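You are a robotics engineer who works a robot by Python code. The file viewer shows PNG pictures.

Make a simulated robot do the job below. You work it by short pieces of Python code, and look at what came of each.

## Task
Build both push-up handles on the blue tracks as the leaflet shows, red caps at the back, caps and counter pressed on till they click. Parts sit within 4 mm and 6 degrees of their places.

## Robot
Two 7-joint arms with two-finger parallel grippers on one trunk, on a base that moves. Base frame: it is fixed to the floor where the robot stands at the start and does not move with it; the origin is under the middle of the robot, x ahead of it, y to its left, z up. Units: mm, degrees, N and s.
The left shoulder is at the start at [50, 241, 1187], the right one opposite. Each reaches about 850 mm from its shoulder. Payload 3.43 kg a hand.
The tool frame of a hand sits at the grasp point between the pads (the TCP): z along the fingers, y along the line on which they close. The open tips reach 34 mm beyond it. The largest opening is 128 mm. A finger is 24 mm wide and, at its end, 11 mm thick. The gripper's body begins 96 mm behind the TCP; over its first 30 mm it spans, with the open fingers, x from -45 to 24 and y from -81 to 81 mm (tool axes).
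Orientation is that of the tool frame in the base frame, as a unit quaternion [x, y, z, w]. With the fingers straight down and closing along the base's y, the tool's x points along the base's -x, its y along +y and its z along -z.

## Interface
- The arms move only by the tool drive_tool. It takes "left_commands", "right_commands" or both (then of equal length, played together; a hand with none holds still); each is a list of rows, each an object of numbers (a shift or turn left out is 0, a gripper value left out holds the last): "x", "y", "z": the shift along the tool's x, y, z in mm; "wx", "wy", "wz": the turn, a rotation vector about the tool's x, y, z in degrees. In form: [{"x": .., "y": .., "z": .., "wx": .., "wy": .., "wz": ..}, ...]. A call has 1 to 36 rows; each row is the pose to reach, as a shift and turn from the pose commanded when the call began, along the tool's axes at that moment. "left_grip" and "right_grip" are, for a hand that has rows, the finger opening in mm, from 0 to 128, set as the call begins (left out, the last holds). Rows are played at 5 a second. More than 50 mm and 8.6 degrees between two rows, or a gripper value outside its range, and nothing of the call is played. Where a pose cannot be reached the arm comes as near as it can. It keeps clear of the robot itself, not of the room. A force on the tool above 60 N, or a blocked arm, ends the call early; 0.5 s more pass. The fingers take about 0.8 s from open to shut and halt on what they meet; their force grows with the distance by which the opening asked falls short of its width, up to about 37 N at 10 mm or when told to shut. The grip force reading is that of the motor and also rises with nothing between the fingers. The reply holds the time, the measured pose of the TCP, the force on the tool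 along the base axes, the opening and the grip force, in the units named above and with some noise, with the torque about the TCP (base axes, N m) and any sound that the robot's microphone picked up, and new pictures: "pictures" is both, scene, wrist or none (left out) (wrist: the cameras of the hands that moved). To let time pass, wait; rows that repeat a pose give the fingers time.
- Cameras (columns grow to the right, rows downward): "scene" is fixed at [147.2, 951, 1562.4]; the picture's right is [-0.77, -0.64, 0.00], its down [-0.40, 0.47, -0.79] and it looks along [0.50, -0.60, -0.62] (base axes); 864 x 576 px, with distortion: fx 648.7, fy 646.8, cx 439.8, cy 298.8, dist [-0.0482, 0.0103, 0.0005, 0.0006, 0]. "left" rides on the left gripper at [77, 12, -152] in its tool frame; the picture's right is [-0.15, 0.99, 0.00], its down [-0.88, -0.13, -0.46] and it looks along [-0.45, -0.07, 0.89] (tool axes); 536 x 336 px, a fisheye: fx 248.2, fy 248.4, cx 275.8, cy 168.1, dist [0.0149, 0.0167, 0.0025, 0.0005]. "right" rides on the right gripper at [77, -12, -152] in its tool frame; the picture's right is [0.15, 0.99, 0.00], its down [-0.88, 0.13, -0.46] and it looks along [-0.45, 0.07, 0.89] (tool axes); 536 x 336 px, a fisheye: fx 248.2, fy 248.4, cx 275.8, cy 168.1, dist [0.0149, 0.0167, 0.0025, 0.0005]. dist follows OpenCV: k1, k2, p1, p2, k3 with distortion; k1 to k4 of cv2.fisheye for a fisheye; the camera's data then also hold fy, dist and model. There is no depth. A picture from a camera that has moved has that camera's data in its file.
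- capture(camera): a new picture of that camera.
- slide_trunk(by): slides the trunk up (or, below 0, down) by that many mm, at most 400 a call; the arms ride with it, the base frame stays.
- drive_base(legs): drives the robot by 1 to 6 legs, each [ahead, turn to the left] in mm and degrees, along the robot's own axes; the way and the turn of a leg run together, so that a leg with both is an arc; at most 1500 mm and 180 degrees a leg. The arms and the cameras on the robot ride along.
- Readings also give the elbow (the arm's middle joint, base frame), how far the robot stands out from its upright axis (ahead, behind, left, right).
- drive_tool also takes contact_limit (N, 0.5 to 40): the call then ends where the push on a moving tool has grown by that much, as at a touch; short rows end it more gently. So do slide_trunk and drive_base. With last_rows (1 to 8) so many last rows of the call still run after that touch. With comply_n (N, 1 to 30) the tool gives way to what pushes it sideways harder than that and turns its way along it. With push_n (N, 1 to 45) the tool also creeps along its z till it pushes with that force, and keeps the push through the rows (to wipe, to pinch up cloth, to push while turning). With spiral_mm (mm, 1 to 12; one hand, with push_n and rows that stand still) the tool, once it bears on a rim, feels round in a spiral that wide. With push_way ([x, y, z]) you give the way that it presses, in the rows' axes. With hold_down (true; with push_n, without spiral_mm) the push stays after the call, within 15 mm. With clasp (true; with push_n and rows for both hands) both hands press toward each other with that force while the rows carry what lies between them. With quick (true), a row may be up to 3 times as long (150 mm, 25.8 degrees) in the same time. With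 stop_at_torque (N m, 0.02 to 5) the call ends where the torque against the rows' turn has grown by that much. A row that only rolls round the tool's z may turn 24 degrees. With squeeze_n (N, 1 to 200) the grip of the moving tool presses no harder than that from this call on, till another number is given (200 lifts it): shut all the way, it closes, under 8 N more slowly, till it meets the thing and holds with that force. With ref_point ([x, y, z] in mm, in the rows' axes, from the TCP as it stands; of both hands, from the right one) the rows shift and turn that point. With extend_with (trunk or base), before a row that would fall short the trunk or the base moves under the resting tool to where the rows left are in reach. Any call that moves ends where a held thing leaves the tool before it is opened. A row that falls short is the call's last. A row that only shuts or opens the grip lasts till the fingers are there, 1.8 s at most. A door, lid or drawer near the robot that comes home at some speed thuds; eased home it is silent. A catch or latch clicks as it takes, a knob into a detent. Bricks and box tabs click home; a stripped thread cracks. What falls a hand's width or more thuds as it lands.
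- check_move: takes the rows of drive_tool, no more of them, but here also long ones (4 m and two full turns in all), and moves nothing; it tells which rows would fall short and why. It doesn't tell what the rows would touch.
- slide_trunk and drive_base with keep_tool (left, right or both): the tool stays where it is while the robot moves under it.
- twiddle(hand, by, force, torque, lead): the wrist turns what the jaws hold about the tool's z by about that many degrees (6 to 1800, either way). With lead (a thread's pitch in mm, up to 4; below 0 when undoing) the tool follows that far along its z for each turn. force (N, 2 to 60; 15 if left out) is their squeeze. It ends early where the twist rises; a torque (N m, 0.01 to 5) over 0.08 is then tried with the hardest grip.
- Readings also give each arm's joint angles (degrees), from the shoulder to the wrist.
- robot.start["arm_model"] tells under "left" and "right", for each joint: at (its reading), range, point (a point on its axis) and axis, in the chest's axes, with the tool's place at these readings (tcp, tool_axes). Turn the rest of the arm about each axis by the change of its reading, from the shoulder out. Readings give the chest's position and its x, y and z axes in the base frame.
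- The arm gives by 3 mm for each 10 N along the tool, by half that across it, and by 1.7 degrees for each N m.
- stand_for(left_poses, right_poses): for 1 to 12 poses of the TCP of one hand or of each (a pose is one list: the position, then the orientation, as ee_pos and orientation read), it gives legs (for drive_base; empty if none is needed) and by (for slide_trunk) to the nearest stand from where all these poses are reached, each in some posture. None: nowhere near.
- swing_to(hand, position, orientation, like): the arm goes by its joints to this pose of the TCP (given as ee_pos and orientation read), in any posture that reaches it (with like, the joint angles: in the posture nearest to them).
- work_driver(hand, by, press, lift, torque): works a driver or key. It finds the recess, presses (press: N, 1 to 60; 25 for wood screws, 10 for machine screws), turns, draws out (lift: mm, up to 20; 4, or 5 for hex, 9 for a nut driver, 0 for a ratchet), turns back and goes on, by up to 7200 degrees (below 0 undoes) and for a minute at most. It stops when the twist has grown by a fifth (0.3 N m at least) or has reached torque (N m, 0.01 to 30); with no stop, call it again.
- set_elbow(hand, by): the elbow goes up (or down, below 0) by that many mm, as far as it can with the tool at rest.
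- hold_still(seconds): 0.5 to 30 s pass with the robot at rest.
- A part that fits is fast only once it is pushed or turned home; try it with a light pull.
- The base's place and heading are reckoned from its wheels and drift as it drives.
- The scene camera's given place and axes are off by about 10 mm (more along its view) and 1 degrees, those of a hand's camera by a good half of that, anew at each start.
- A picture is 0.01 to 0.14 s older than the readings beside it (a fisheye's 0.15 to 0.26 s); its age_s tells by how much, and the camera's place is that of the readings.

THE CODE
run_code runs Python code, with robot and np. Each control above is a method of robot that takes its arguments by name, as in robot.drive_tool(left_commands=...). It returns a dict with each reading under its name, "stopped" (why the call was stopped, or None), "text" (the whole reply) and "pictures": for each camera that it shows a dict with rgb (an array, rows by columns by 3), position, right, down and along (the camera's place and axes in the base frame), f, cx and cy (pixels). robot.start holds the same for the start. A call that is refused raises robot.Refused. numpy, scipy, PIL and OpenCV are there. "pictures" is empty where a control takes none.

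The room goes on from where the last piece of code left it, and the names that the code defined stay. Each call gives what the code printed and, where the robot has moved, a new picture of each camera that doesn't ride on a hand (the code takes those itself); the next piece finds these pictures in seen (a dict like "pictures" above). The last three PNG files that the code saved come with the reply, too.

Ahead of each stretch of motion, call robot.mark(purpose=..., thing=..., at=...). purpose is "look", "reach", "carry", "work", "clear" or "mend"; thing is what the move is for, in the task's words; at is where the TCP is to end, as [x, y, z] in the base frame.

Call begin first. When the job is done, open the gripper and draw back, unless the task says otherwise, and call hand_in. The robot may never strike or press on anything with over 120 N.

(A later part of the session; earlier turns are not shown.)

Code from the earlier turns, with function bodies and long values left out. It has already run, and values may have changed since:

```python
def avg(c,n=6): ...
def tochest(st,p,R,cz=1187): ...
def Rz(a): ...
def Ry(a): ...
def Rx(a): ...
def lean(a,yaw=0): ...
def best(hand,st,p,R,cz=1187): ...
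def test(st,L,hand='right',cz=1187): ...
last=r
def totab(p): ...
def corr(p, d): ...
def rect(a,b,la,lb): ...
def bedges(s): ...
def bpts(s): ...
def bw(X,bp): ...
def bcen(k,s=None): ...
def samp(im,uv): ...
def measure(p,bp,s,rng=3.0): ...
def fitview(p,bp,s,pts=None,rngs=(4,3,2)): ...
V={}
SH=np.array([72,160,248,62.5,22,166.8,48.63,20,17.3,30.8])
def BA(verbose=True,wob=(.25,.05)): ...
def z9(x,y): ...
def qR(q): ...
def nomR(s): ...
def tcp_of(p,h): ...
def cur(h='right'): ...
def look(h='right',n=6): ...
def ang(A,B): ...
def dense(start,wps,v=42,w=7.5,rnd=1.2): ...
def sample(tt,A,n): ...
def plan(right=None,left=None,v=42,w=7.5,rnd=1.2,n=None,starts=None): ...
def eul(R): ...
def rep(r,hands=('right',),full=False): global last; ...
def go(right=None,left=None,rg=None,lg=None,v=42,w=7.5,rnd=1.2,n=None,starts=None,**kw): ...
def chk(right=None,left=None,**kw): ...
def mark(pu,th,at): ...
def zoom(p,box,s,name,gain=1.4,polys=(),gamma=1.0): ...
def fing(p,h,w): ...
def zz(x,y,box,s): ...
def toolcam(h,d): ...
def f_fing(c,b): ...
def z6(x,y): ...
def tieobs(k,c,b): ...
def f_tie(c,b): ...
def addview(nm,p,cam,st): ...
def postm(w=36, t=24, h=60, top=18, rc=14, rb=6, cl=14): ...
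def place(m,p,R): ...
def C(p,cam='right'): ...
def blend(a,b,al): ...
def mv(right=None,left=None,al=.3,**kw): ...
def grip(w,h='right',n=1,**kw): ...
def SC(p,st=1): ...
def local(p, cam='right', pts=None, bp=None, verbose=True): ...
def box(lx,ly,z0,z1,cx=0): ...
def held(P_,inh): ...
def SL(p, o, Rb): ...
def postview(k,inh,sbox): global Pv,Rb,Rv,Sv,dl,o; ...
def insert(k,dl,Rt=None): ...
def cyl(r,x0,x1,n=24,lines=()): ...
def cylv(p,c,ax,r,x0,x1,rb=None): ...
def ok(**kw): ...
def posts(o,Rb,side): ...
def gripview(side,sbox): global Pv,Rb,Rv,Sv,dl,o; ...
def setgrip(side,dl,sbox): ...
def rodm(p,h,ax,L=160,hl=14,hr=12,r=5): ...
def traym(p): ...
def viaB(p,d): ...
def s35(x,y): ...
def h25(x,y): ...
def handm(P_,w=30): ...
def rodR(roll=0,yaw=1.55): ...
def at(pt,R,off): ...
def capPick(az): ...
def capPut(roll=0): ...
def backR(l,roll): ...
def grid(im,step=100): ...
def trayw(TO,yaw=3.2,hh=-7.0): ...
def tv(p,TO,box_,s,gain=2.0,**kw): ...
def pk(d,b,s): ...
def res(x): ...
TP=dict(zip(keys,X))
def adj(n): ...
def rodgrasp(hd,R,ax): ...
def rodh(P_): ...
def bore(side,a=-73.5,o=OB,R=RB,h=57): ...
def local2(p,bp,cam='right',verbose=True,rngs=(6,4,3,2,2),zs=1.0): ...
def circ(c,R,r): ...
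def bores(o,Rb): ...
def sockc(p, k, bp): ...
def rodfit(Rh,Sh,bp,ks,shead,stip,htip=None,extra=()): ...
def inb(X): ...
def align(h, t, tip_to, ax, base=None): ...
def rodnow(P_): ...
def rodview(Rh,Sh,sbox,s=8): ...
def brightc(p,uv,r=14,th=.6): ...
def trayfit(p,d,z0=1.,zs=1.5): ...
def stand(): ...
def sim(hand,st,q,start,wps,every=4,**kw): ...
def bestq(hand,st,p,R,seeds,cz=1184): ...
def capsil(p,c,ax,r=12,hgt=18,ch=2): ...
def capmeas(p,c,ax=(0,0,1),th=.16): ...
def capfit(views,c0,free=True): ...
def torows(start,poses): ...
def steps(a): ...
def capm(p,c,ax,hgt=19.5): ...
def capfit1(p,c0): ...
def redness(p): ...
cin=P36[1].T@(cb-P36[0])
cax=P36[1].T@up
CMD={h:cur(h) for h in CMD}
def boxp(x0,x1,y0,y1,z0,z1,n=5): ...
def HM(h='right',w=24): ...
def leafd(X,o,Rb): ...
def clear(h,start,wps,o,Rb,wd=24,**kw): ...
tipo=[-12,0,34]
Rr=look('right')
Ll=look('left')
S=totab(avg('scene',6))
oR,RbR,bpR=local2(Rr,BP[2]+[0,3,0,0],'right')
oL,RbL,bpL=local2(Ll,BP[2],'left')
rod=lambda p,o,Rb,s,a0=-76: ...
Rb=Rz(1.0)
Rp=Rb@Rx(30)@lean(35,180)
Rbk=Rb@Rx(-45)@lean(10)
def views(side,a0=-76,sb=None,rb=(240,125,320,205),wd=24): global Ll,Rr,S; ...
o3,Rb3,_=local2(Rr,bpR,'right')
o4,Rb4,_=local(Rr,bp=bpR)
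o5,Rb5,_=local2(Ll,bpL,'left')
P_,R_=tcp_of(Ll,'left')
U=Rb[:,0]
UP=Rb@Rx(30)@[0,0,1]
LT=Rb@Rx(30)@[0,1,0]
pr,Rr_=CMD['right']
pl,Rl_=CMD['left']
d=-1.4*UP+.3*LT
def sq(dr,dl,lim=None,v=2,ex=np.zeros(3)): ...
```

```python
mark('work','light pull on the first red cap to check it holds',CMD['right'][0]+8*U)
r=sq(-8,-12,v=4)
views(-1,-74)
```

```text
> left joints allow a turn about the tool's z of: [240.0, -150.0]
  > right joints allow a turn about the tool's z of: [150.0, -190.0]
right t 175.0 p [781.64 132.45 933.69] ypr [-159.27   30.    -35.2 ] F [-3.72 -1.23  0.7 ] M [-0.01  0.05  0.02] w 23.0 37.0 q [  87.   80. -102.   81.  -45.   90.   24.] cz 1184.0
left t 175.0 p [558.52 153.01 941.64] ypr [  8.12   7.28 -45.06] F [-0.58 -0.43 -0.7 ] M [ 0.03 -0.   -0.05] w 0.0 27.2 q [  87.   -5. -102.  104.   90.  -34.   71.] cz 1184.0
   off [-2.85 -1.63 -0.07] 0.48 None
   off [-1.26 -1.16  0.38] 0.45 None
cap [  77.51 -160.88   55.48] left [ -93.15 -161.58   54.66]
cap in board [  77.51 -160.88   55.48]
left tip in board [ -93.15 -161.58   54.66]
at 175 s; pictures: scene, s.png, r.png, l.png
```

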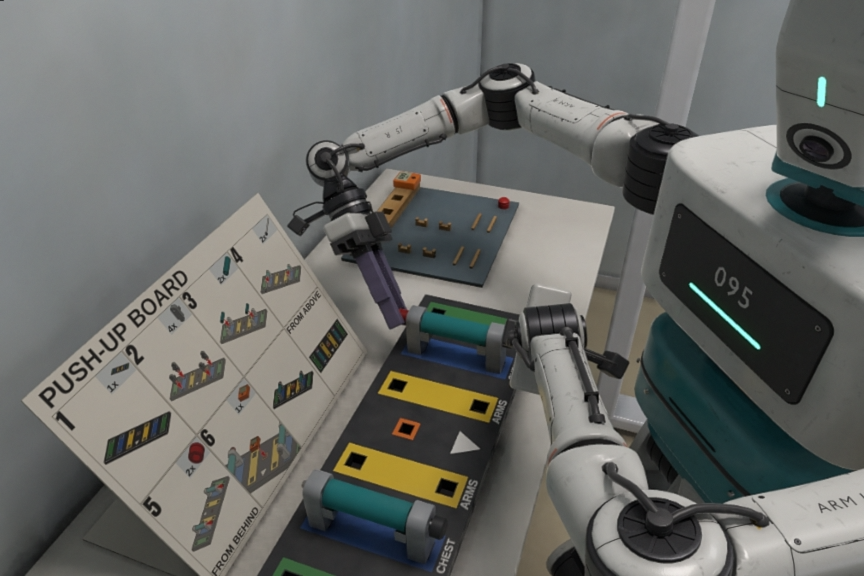

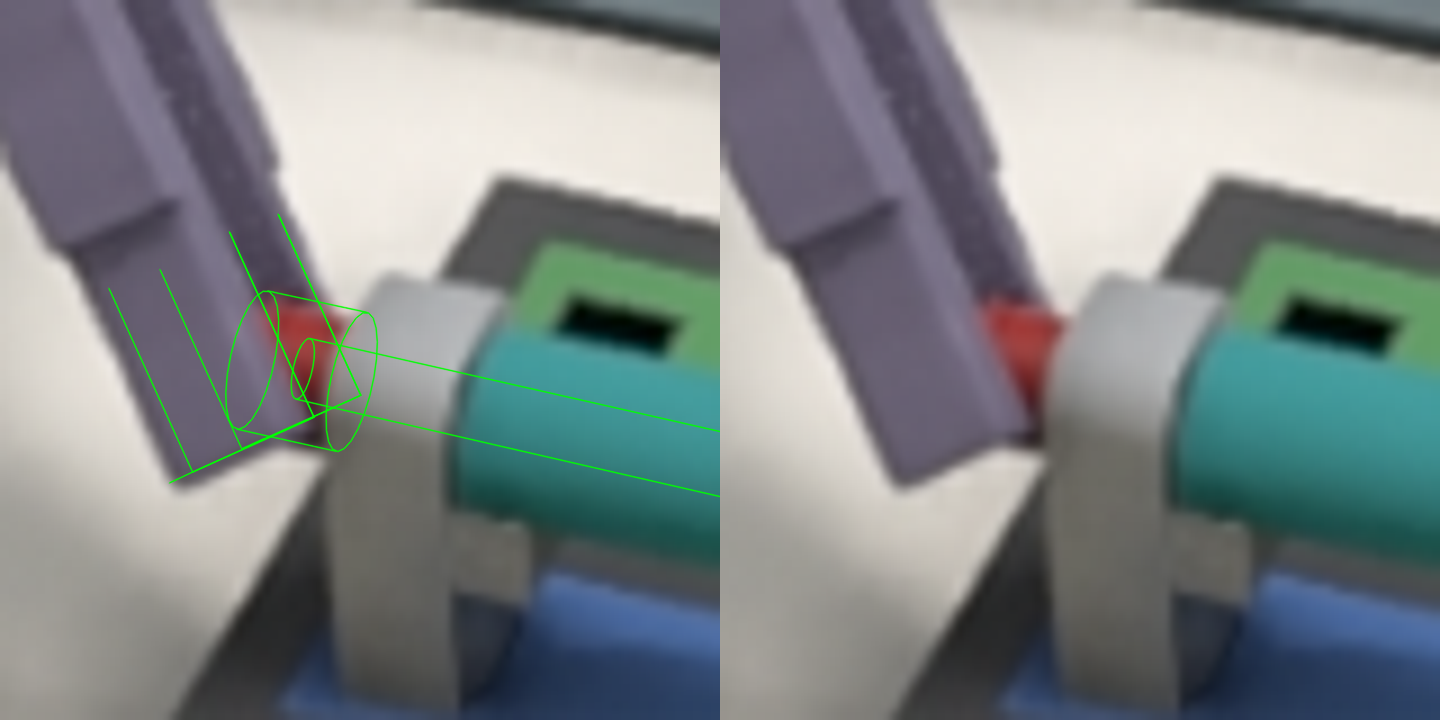

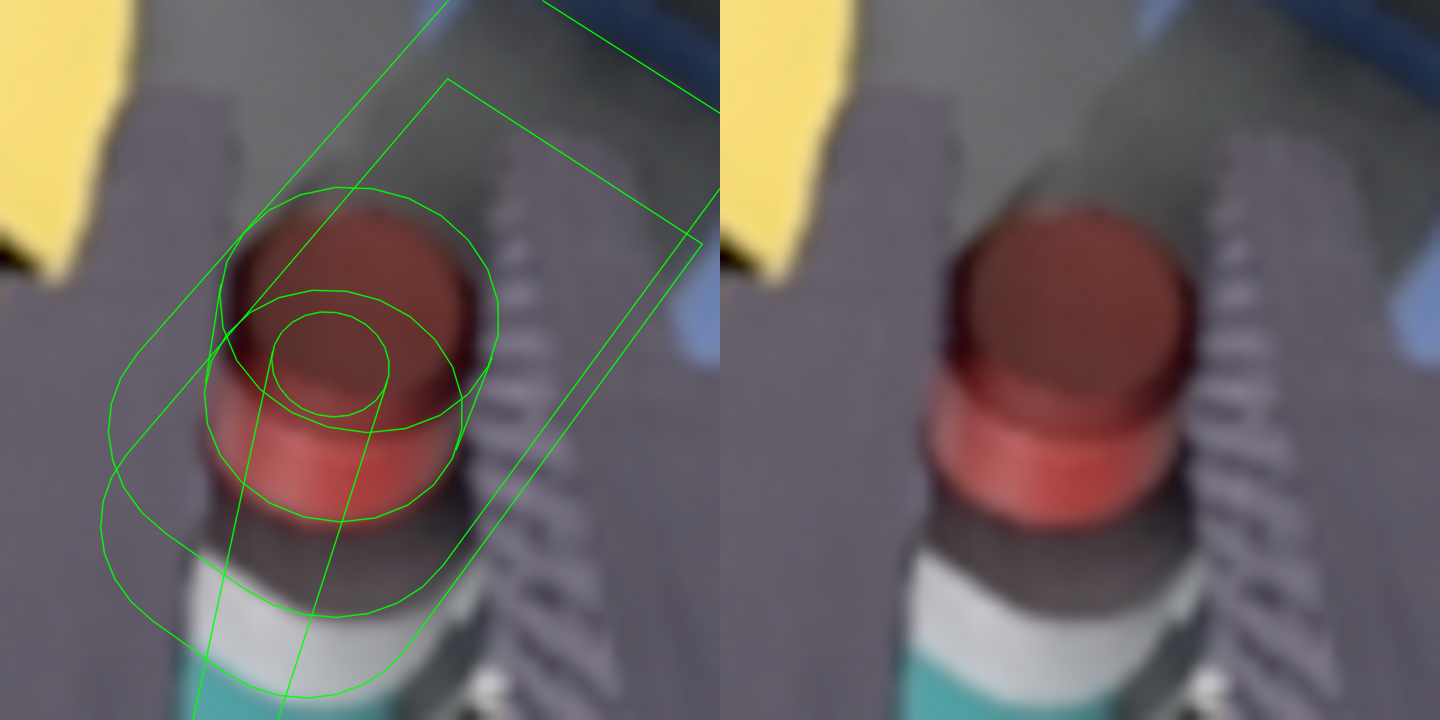

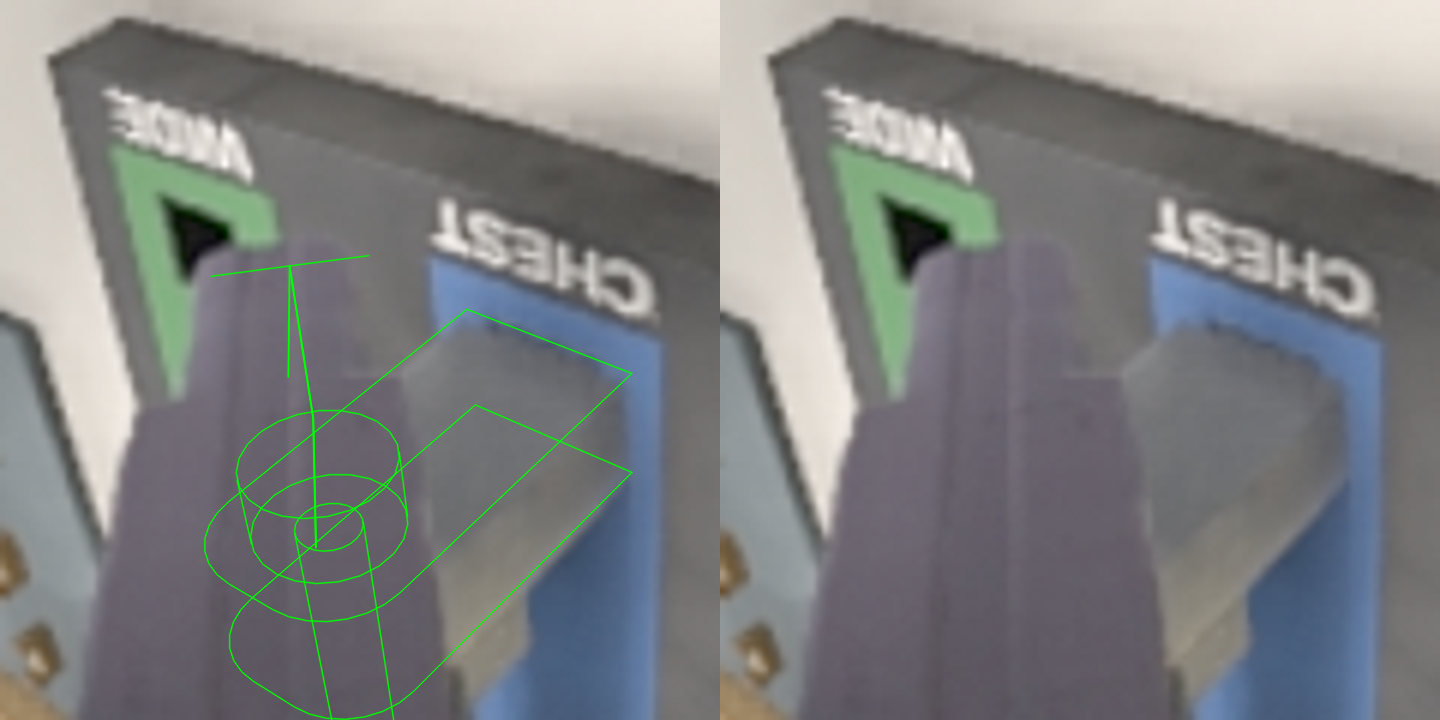

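```python
AL=73
cin2=np.array([-12,0,34.])+capPick(0).T@[-4,0,-2]; print(cin2)
c2=np.array([739.3-4.5,-352.4-4.5,847.3])
for az in (-90,-95,-100,-105,-110):
    Rk=capPick(az); print(az,[np.round(x) for x in bestq('right',stand(),at(c2,Rk,cin2),Rk,[[88,97,-107,82,-133,102,123]])],[np.round(x) for x in bestq('right',stand(),at(c2+[0,0,60],Rk,cin2),Rk,[[88,97,-107,82,-133,102,123]])][1:3])
Rq=Rb@lean(90-AL,180)
for a_,h_ in ((74.5,56),(89,56),(92,110)):
    pq=at(bore(1,a_,oR,RbR,h_),Rq,cin2); print([np.round(x) for x in bestq('right',stand(),pq,Rq,[last['right_joint angles']])],leafd(HM()@Rq.T+pq,oR,RbR).min(), leafd(np.array([[96,-12,-168.]])@Rq.T+pq,oR,RbR))
S=totab(avg('scene',6)); sl=SL(S,oR,RbR); P_,R_=cur('right')
zoom(sl,(270,120,430,340),5,'s.png',polys=[x for x in np.array([[96,-12,-168],[77,-12,-152],[-45,0,-112],[-45,0,-145],[24,75,-96],[-24,75,-96]])@R_.T+P_],gamma=.7)
```

```text
[-15.08   0.    30.76]
-90 [array([  19.,   98.,  -82.,  102., -136.,   93.,  162.]), np.float64(0.0), np.float64(10.0), array([  44., -551.,   25.])] [np.float64(0.0), np.float64(13.0)]
-95 [array([  19.,   97.,  -80.,   97., -132.,   94.,  160.]), np.float64(0.0), np.float64(12.0), array([  47., -551.,   18.])] [np.float64(0.0), np.float64(15.0)]
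-100 [array([  20.,   95.,  -79.,   93., -128.,   96.,  158.]), np.float64(0.0), np.float64(14.0), array([  51., -552.,   10.])] [np.float64(0.0), np.float64(16.0)]
-105 [array([  23.,   93.,  -78.,   88., -125.,   98.,  156.]), np.float64(0.0), np.float64(16.0), array([  54., -552.,    0.])] [np.float64(0.0), np.float64(16.0)]
-110 [array([  26.,   91.,  -79.,   82., -122.,  100.,  154.]), np.float64(0.0), np.float64(15.0), array([  59., -552.,   -9.])] [np.float64(0.0), np.float64(13.0)]
[array([ 92.,  18., -98.,  50., -68.,  92.,  70.]), np.float64(0.0), np.float64(23.0), array([ 351., -319.,    9.])] 23.06127450313553 [32.28]
[array([ 92.,  16., -98.,  44., -68.,  93.,  66.]), np.float64(0.0), np.float64(22.0), array([ 353., -310.,    6.])] 10.45858573341976 [19.68]
[array([  98.,   16., -100.,   42.,  -64.,   97.,   66.]), np.float64(0.0), np.float64(18.0), array([ 352., -305.,   37.])] 34.55666496301561 [44.01]
at 175 s; pictures: s.png
```

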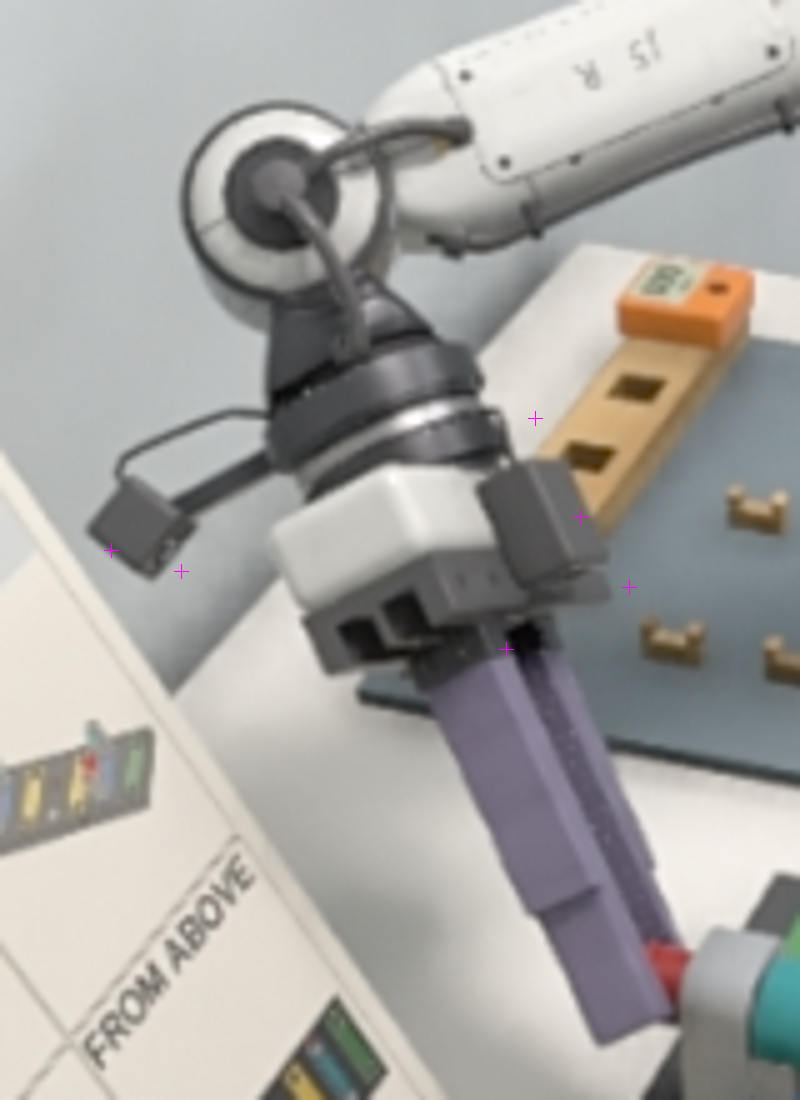

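```python
AZ=-100; Rk=capPick(AZ)
pr,Rr_=CMD['right']; s0=(pr-4.5*U,Rr_)
pk2=at(c2+[0,0,45]+Rz(AZ)@[-35,0,0],Rk,cin2)
w1=(s0[0]+12*U+55*UP,Rr_)
mid=blend(w1,(pk2,Rk),.55); mid=(mid[0]+[0,0,35],blend(w1,(pk2,Rk),.62)[1])
WR=[w1,mid,(pk2,Rk)]
l0=CMD['left']
plw=at(bore(1,-88-25,oL,RbL,57)+Rb@Rx(-45)@[0,0,50],Rbk,tipo)
WL=[(l0[0]-25*U+[0,35,35],Rbk),(plw,Rbk)]
qr=sim('right',stand(),last['right_joint angles'],s0,WR,every=2); clear('right',s0,WR,oR,RbR,44)
ql=sim('left',stand(),last['left_joint angles'],l0,WL,every=2); clear('left',l0,WL,oL,RbL,0)
chk(right=WR,left=WL)
```

```text
0 [  88.   81. -101.   81.  -46.   92.   24.] err 0 marg 23 [ 681. -138. 1181.]
2 [ 92.  87. -97.  84. -51.  97.  32.] err 0 marg 18 [ 663. -160. 1186.]
4 [ 94.  94. -94.  94. -62.  97.  45.] err 0 marg 18 [ 634. -187. 1186.]
6 [ 94. 100. -90. 103. -72.  98.  58.] err 0 marg 17 [ 609. -205. 1185.]
8 [ 92. 104. -87. 110. -82. 100.  70.] err 0 marg 15 [ 590. -217. 1186.]
10 [ 89. 107. -84. 117. -91. 102.  82.] err 0 marg 13 [ 576. -225. 1191.]
12 [  84.  109.  -82.  121. -100.  105.   93.] err 0 marg 10 [ 567. -228. 1198.]
14 [  79.  109.  -82.  124. -109.  108.  104.] err 0 marg 7 [ 565. -229. 1206.]
16 [  72.  110.  -85.  124. -118.  108.  116.] err 0 marg 7 [ 565. -228. 1216.]
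18 [  65.  108.  -90.  121. -126.  108.  128.] err 0 marg 7 [ 574. -223. 1221.]
20 [  59.  105.  -95.  113. -131.  109.  141.] err 0 marg 6 [ 592. -214. 1216.]
22 [  54.  100.  -99.  103. -132.  109.  151.] err 0 marg 6 [ 612. -203. 1205.]
23 [  53.   99.  -99.  100. -131.  108.  153.] err 0 marg 7 [ 617. -200. 1201.]
leaf,handle,zmin,umax
 [[ 40  54  73  90 100 111 122 133 144 156 167 174 180 187 192 201 211 199 185 174 169 172 181 188]
 [  0  12  27  30  35  46  62  79  98 118 134 149 154 159 166 173 173 169 159 145 133 125 126 130]
 [901 926 935 936 938 940 942 944 944 943 942 940 938 937 936 931 924 918 912 907 903 899 896 894]
 [987 991 979 962 952 941 930 918 907 895 884 873 863 854 846 837 837 837 837 837 839 840 843 845]]
0 [  87.   -2. -101.  106.   91.  -35.   71.] err 0 marg 21 [ 387.  598. 1167.]
2 [ 88.  10. -97. 114.  97. -39.  64.] err 0 marg 30 [ 347.  647. 1175.]
4 [ 85.  23. -94. 114. 107. -46.  47.] err 0 marg 30 [ 291.  689. 1160.]
6 [ 82.  33. -89. 110. 115. -54.  32.] err 0 marg 34 [ 240.  713. 1149.]
8 [ 80.  39. -85. 102. 121. -64.  19.] err 0 marg 42 [ 205.  723. 1144.]
10 [ 79.  42. -83.  96. 123. -70.  12.] err 0 marg 41 [ 193.  726. 1141.]
leaf,handle,zmin,umax
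 [[248 268 276 276 275 275 275 275 275 274 274]
 [  9  26  54  81  65  65  55  37  26  27  34]
 [918 936 943 944 944 944 944 945 945 945 945]
 [577 565 559 559 559 558 558 558 558 558 557]]
rows [24, 24] every row is in reach
at 175 s; pictures: scene
```

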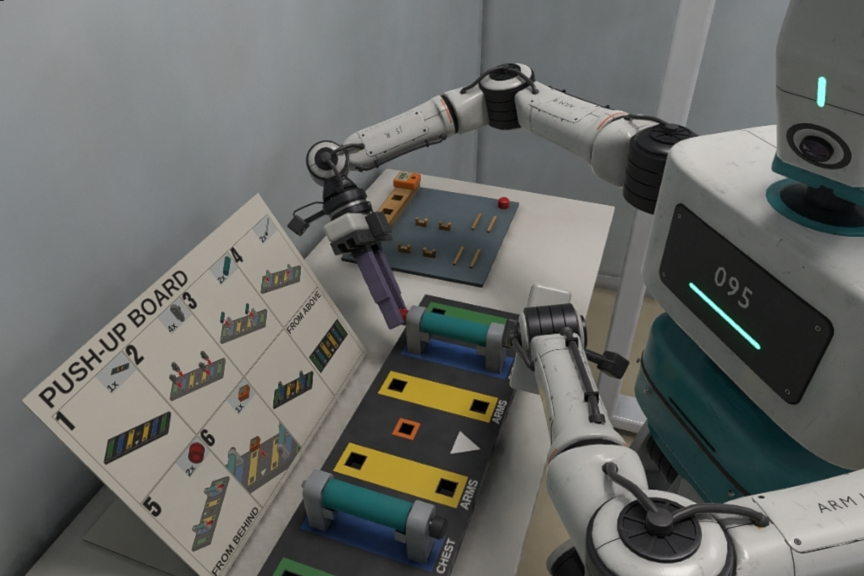

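```python
mark('clear','first red cap',s0[0])
r=mv(right=[s0],n=2,al=0)
r=grip(44)
plw=at(bore(1,-88-32,oL,RbL,57)+Rb@Rx(-45)@[0,0,55],Rbk,tipo)
WL=[(l0[0]-28*U+[0,35,38],Rbk),(plw,Rbk)]
mark('reach','second red cap',at(c2,Rk,cin2))
r=mv(right=WR,left=WL,n=26,al=.5)
Rr=look('right'); Ll=look('left'); S=totab(avg('scene',6)); V['R42']=Rr; V['L42']=Ll; V['S42']=S
pc=C(Rr)
zoom(pc,(0,0,536,336),2.6,'r.png',polys=[TP[k]+[-4.5,-4.5,0] for k in TP]+capm(pc,c2,[0,0,1],18))
zoom(S,(380,285,560,385),7,'s.png',gamma=.8)
print({k:np.round(v,1) for k,v in TP.items()})
```

```text
> right joints allow a turn about the tool's z of: [150.0, -190.0]
right t 175.9 p [780.29 133.4  934.09] ypr [-159.55   29.65  -35.12] F [1.18 0.33 1.3 ] M [-0.   -0.06 -0.01] w 23.0 37.1 q [  87.   81. -102.   82.  -46.   90.   24.] cz 1184.0
   off [ 0.29 -0.6   0.33] 0.24 None
  > right joints allow a turn about the tool's z of: [150.0, -190.0]
right t 176.7 p [780.17 133.37 934.17] ypr [-159.55   29.64  -35.13] F [0.83 0.55 0.1 ] M [ 0.01 -0.05 -0.01] w 43.9 0.1 q [  87.   81. -102.   82.  -46.   90.   24.] cz 1184.0
  > left joints allow a turn about the tool's z of: [190.0, -180.0]
  > right joints allow a turn about the tool's z of: [20.0, -320.0]
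right t 182.4 p [ 747.36 -298.82  915.35] ypr [ 80.07 -72.71  -0.34] F [0.26 0.12 0.  ] M [ 0.02  0.   -0.01] w 43.9 0.0 q [  53.  100.  -98.  101. -132.  108.  153.] cz 1184.1
left t 182.4 p [525.98 512.35 982.86] ypr [  8.08   6.87 -45.38] F [-0.6  -0.21  0.1 ] M [ 0.01 -0.01 -0.02] w 0.0 27.3 q [ 82.  43. -86.  97. 126. -69.  11.] cz 1184.1
   off [ 2.14 -1.01 -0.37] 0.49 None
   off [ 0.21 -0.82  1.21] 0.19 None
{'bFL': array([922.6, -71.2, 846.2]), 'hA': array([ 860.6, -119.1,  861.1]), 'hB': array([ 879.4, -118.2,  861.3]), 'hC': array([ 865.9, -219.1,  861.3]), 'hD': array([ 884.8, -218.4,  861. ]), 'hE': array([ 810.6, -121.6,  862. ]), 'hF': array([ 829.8, -120.7,  861.4]), 'rBL': array([961.7, -69.6, 864.7]), 'rFL': array([922. , -71.5, 864.8]), 'sBL': array([953.7, -83.3, 865.3]), 'sBR': array([ 955. , -104.7,  865.1]), 'sFL': array([932.1, -84.6, 865.7]), 'sFR': array([ 933.1, -105.9,  865.4]), 'tBL': array([975.6, -58.4, 843.9]), 's2FL': array([ 938.6, -204.4,  865.7]), 's2BL': array([ 960.2, -203.2,  865.3]), 's2BR': array([ 961.5, -224.5,  865.1]), 's2FR': array([ 939.6, -225.8,  865.4]), 's3FL': array([ 941.8, -264.3,  865.7]), 's3BL': array([ 963.5, -263.1,  865.3]), 's3BR': array([ 964.7, -284.4,  865.1]), 's3FR': array([ 942.9, -285.7,  865.4]), 'hG': array([ 815.9, -221.8,  861.3]), 'hH': array([ 834.9, -221.1,  861. ]), 'c2': array([ 739.3, -352.4,  856. ])}
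at 182 s; pictures: scene, r.png, s.png
```

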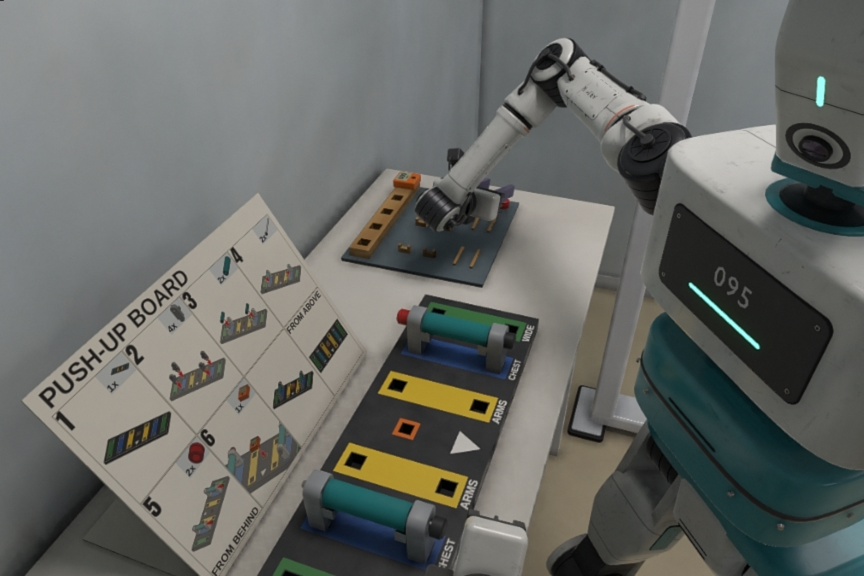

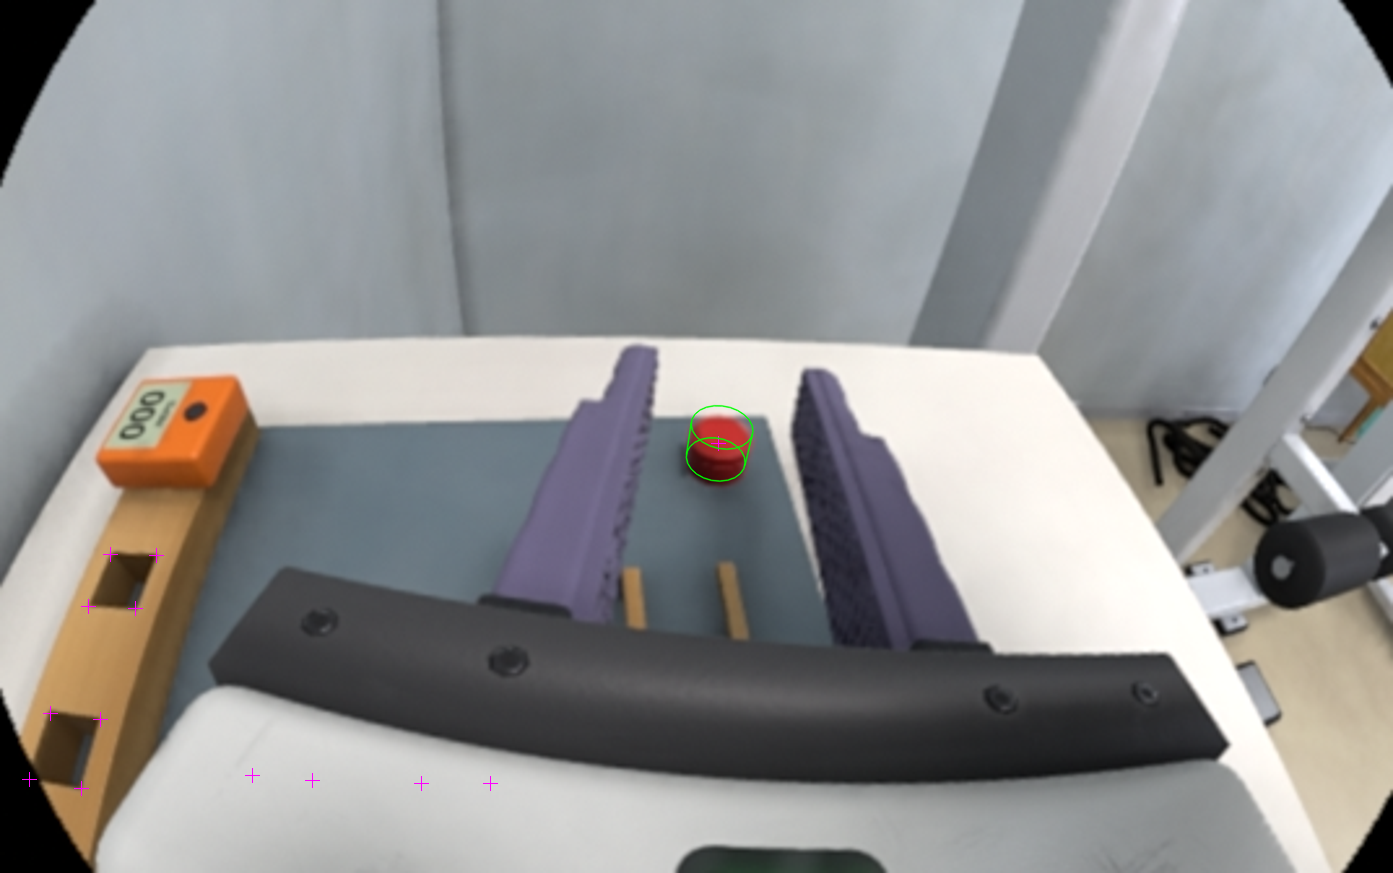

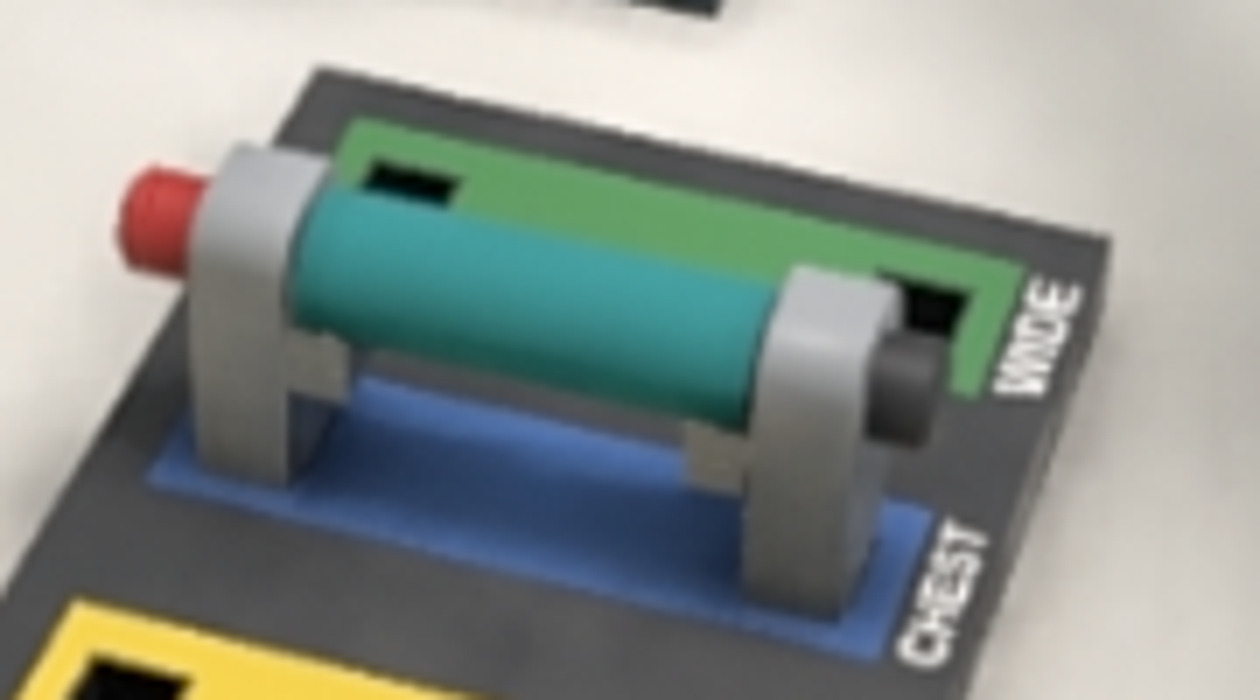

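```python
cc=capfit1(pc,c2+[0,2,9]); print(cc)
zoom(pc,(0,195,80,315),8,'a.png',polys=[TP[k]+[-4.5,-4.5,0] for k in TP],gamma=.8)
zoom(pc,(245,145,305,205),12,'b.png',polys=capm(pc,cc-[0,0,9],[0,0,1],18),gamma=.8)
```

```text
[ 737.05 -345.     -1.34] [-0.1  0.1 -0.1 -0.1 -0.  -0.1  0.1  0.2  0.3 -0.4 -0.2 -0.1  0.3 -0.2  0.2  0.1]
[ 737.05 -345.    856.3 ]
at 182 s; pictures: a.png, b.png
```

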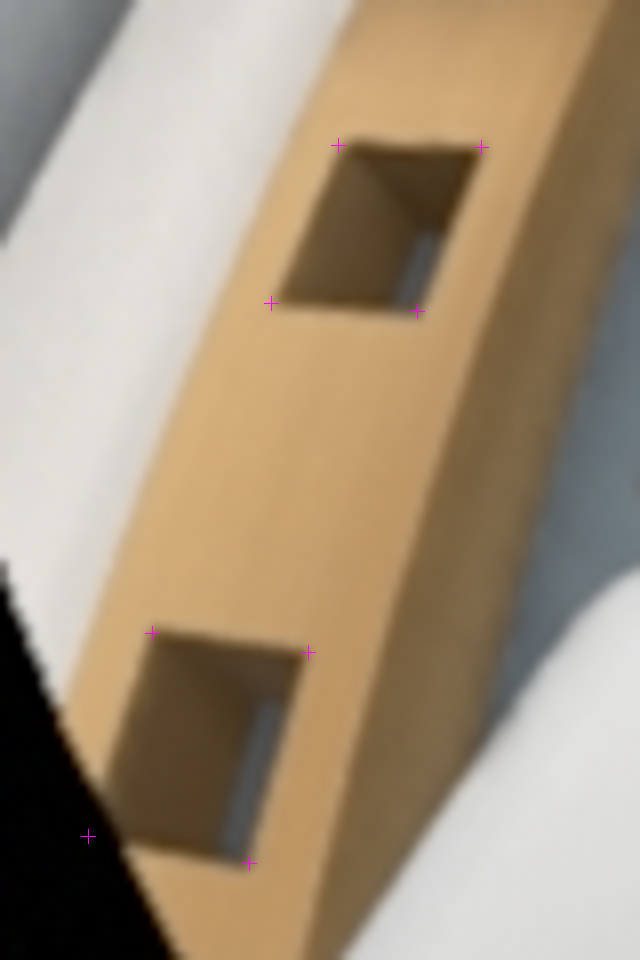

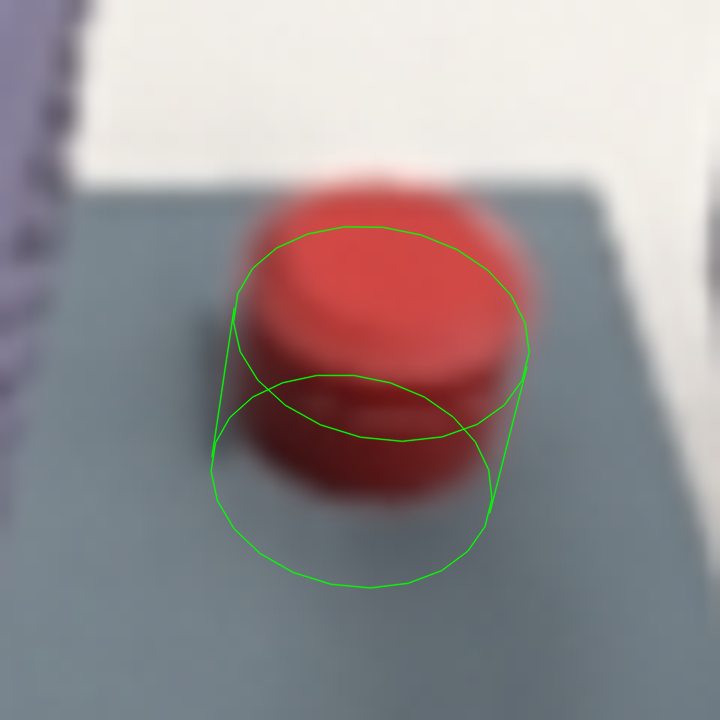

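```python
cc=capfit1(pc,c2+[0,2,0])
b0=(0,195)
f=trayfit(pc,{'s3BR':zz(341,141,b0,8),'s3FR':zz(485,147,b0,8),'s3BL':zz(272,303,b0,8),'s3FL':zz(419,316,b0,8),'s2BR':zz(153,630,b0,8),'s2FR':zz(310,653,b0,8),'s2FL':zz(249,869,b0,8)},z0=0)
print(f([739.3,-352.4,847.3]))
zoom(pc,(245,145,305,205),12,'b.png',polys=capm(pc,cc,[0,0,1],18),gamma=.8)
P_,R_=tcp_of(Rr,'right'); print(R_.T@(cc-P_), Rz(AZ).T@(cc-(P_+R_@cin2)))
```

```text
[ 734.73 -353.68   -0.61] [-0.1  0.1 -0.1 -0.1 -0.  -0.1  0.1  0.2  0.4 -0.4 -0.2 -0.1  0.3 -0.2  0.2  0.1]
tray [-5.3  -3.1   0.32 -0.03 -0.1  -0.35] +- [1.11 1.18 0.93 0.22 0.22 0.28] 0.55
[ 733.27 -355.3   847.63]
[-48.27   3.41  73.88] [ 31.33  -3.12 -44.51]
at 182 s; pictures: b.png
```

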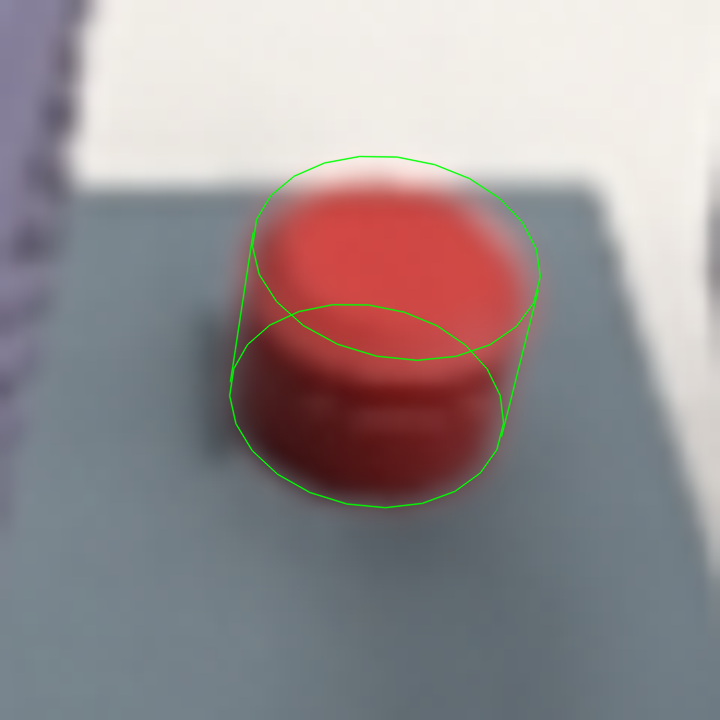

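```python
c2=np.array([734.5,-354.1,847.3]); cin2=np.array([-12,0,34.])+capPick(0).T@[-5.5,0,-2.5]
P_,R_=tcp_of(Rr,'right'); CMD['right']=blend(CMD['right'],(P_,R_),.6)
pg=at(c2,Rk,cin2)
r=mv(right=[(pg+[0,0,12]+Rz(AZ)@[-3,0,0],Rk),(pg,Rk)],v=8,al=0,contact_limit=4)
Rr=look('right'); V['R43']=Rr; pc=C(Rr); cc=capfit1(pc,c2); P_,R_=tcp_of(Rr,'right'); print(R_.T@(cc-P_), Rz(AZ).T@(cc-(P_+R_@cin2)))
zoom(pc,(0,0,536,336),2.6,'r.png',polys=[f(TP[k]) for k in TP]+capm(pc,c2,[0,0,1],18))
zoom(pc,(225,120,345,210),9,'b.png',polys=capm(pc,cc,[0,0,1],18)+fing(Rr,'right',44),gamma=.8)
```

```text
> right joints allow a turn about the tool's z of: [10.0, -330.0]
right t 185.3 p [ 738.54 -331.44  871.43] ypr [ 78.99 -73.14  -0.92] F [ 0.78  1.   -0.7 ] M [ 0.04 -0.01  0.01] w 43.9 0.0 q [  48.   96. -104.   93. -131.   99.  157.] cz 1184.0
   off [-0.05 -0.49  0.22] 0.33 None
[ 734.41 -353.76   -0.87] [-0.1  0.  -0.  -0.3 -0.1  0.   0.   0.4  0.7 -0.6 -0.5 -0.   0.1 -0.1  0.1  0.3]
[-16.51   0.25  28.72] [-0.87 -0.24 -0.28]
at 185 s; pictures: scene, r.png, b.png
```

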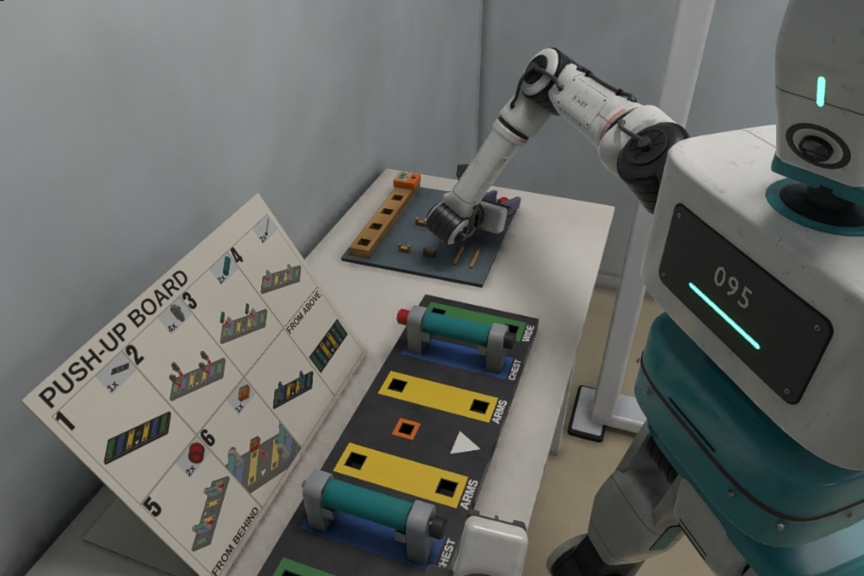

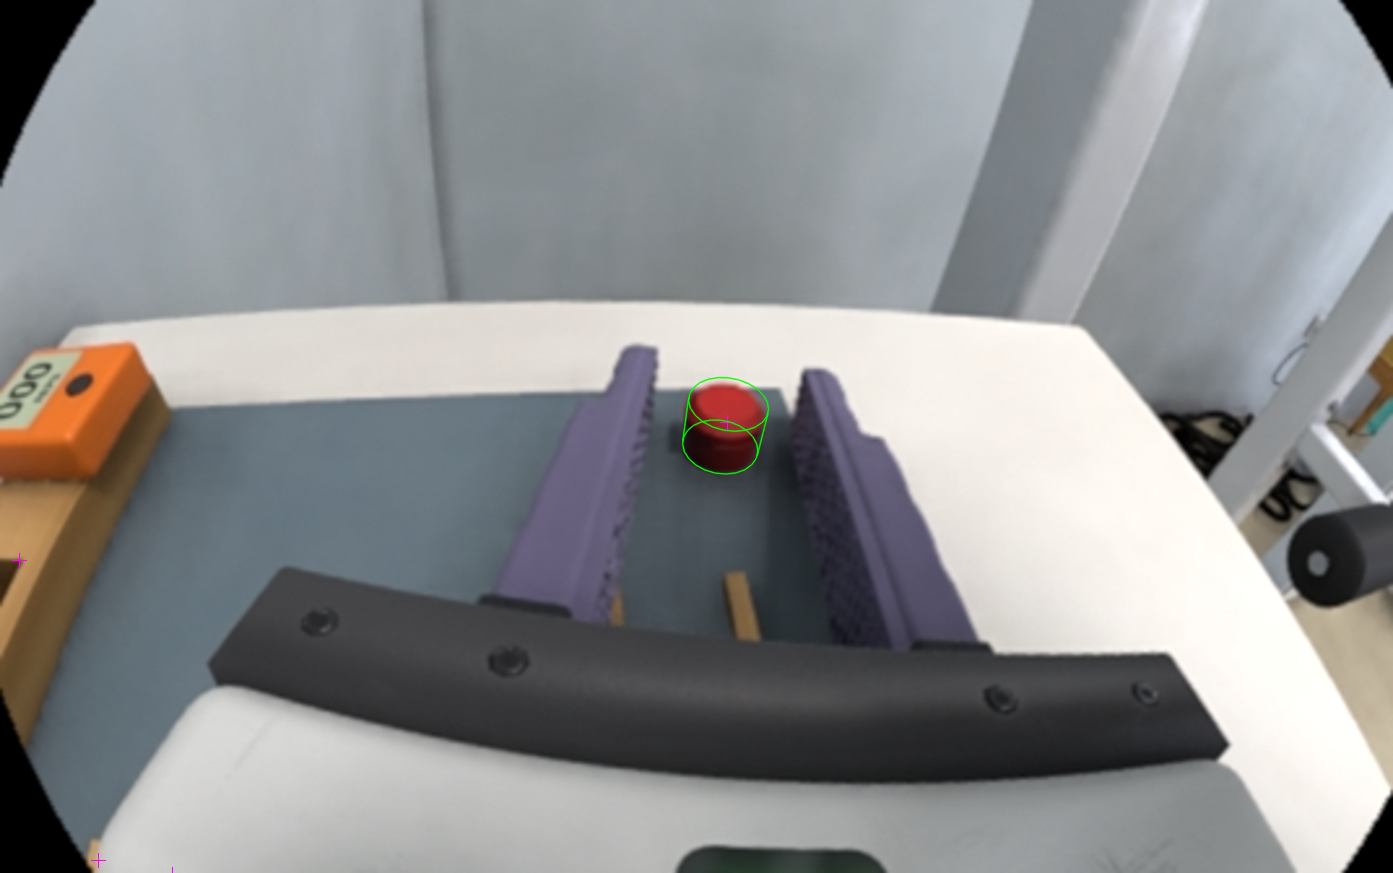

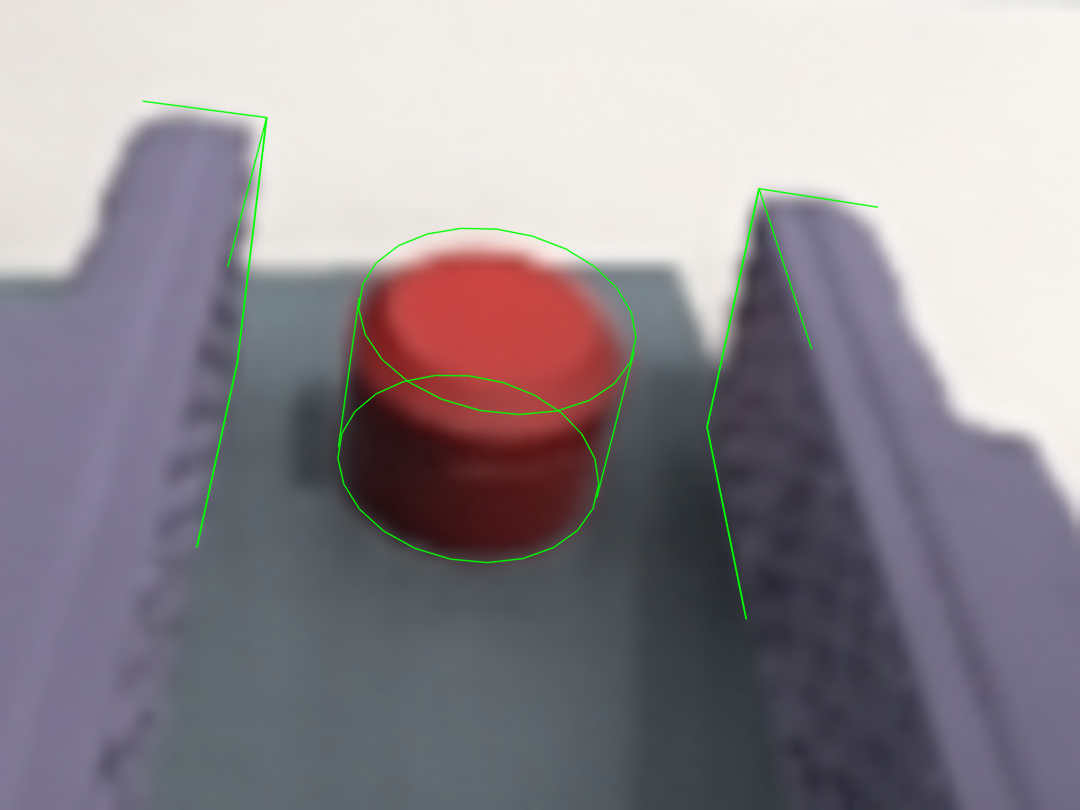

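```python
r=grip(8)
Rr=look('right'); V['R44']=Rr; pc=C(Rr); cc=capfit1(pc,c2); P_,R_=tcp_of(Rr,'right')
cin1,cax1=cin.copy(),cax.copy()
cin=R_.T@(cc-P_); cax=R_.T@[0,0,1.]; print(cin,cax); cin[1]=0.2; cax[1]=0
zoom(pc,(225,120,345,210),9,'b.png',polys=capm(pc,P_+R_@cin,R_@cax,18)+fing(Rr,'right',24),gamma=.8)
oL,RbL,bpL=local2(V['L42'],bpL,'left')
zoom(C(V['L42'],'left'),(0,0,536,336),2.6,'l.png',polys=posts(oL,RbL,1)+place(bedges(SH),oL,RbL)+fing(V['L42'],'left',0))
s0=CMD['right']; Rq=Rb@lean(17,180)
pq=at(bore(1,90,oR,RbR,112),Rq,cin)
w1=(s0[0]+[0,5,70],s0[1])
WR=[w1,(np.array([745,60,1050.]),blend(w1,(pq,Rq),.55)[1]),(np.array([765,330,1040.]),blend(w1,(pq,Rq),.92)[1]),(pq,Rq)]
qr=sim('right',stand(),last['right_joint angles'],s0,WR,every=2); clear('right',s0,WR,oR,RbR,24); chk(right=WR)
```

```text
> right joints allow a turn about the tool's z of: [10.0, -330.0]
right t 186.0 p [ 737.99 -331.29  872.55] ypr [ 80.26 -73.39   0.4 ] F [-0.43  0.58 -0.6 ] M [ 0.    0.01 -0.05] w 23.1 36.0 q [  48.   95. -104.   93. -130.   99.  156.] cz 1184.0
[ 733.13 -354.84   -0.62] [ 0.   0.6 -0.1 -0.6 -0.1 -0.   0.1  0.5  1.  -0.3 -0.3 -0.1 -0.1  0.2  0.2 -0.1]
[-17.33   0.6   30.26] [ 0.96  0.   -0.29]
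board [669.78 295.79 864.8    0.83  -0.19   0.05] +- [0.67 0.3  0.66 0.12 0.12 0.16] 48 0.14
0 [  48.   97. -102.   95. -131.  100.  155.] err 0 marg 15 [ 622. -197. 1198.]
2 [  50.  106.  -93.  106. -132.  108.  148.] err 0 marg 7 [ 593. -212. 1227.]
4 [  52.  107.  -84.  120. -127.  115.  139.] err 0 marg 0 [ 589. -214. 1232.]
5 [  48.  106.  -74.  124. -122.  115.  136.] err 18 marg 0 [ 596. -209. 1235.]
6 [  40.  104.  -61.  127. -116.  115.  134.] err 32 marg 0 [ 607. -201. 1239.]
7 [  28.  103.  -43.  129. -109.  115.  132.] err 42 marg 0 [ 622. -190. 1244.]
8 [   8.  104.  -18.  129. -100.  115.  131.] err 23 marg 0 [ 637. -173. 1259.]
10 [-17. 111.  15. 126. -85. 111. 125.] err 0 marg 4 [ 661. -133. 1295.]
12 [-27. 123.  27. 119. -72. 100. 116.] err 0 marg 15 [ 673.  -82. 1337.]
14 [-36. 131.  35. 109. -63.  92. 105.] err 0 marg 16 [ 689.  -32. 1349.]
16 [-46. 138.  43.  97. -56.  87.  92.] err 0 marg 9 [ 704.   19. 1344.]
18 [-56. 146.  50.  81. -49.  85.  78.] err 0 marg 1 [ 715.   77. 1325.]
19 [-65. 147.  59.  72. -52.  88.  76.] err 31 marg 0 [ 728.   93. 1291.]
20 [-66. 147.  61.  63. -50.  88.  71.] err 116 marg 0 [ 729.   94. 1288.]
21 [-66. 147.  60.  56. -47.  88.  67.] err 188 marg 0 [ 729.   94. 1288.]
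22 [-66. 147.  59.  53. -45.  87.  65.] err 223 marg 0 [ 729.   94. 1287.]
leaf,handle,zmin,umax
 [[ 218  218  203  181  170  172  185  178  161  152  143  137  138  125  118  112  101   90   78   65   51   40   35]
 [ 160  159  151  141  139  144  147  141  130  125  120   96   73   68   72   83   99  129  107   71   44   36   33]
 [ 866  898  923  931  939  948  956  965  974  984  994 1004 1007 1006 1005 1005 1004 1003  999  989  979  970  966]
 [ 838  838  834  831  828  824  822  819  817  822  828  835  843  852  862  872  883  894  903  912  920  927  931]]
rows [23] right hand would fall short: row 20, 21, 22, 23 (row 20: joint 1, 2 at its end (1 is at the shoulder); short by 9.0 mm and 1.0 degrees; another posture of the arm reaches the last pose; with extend_with the robot looks for a place from which the rows are in reach)
at 186 s; pictures: scene, b.png, l.png
```

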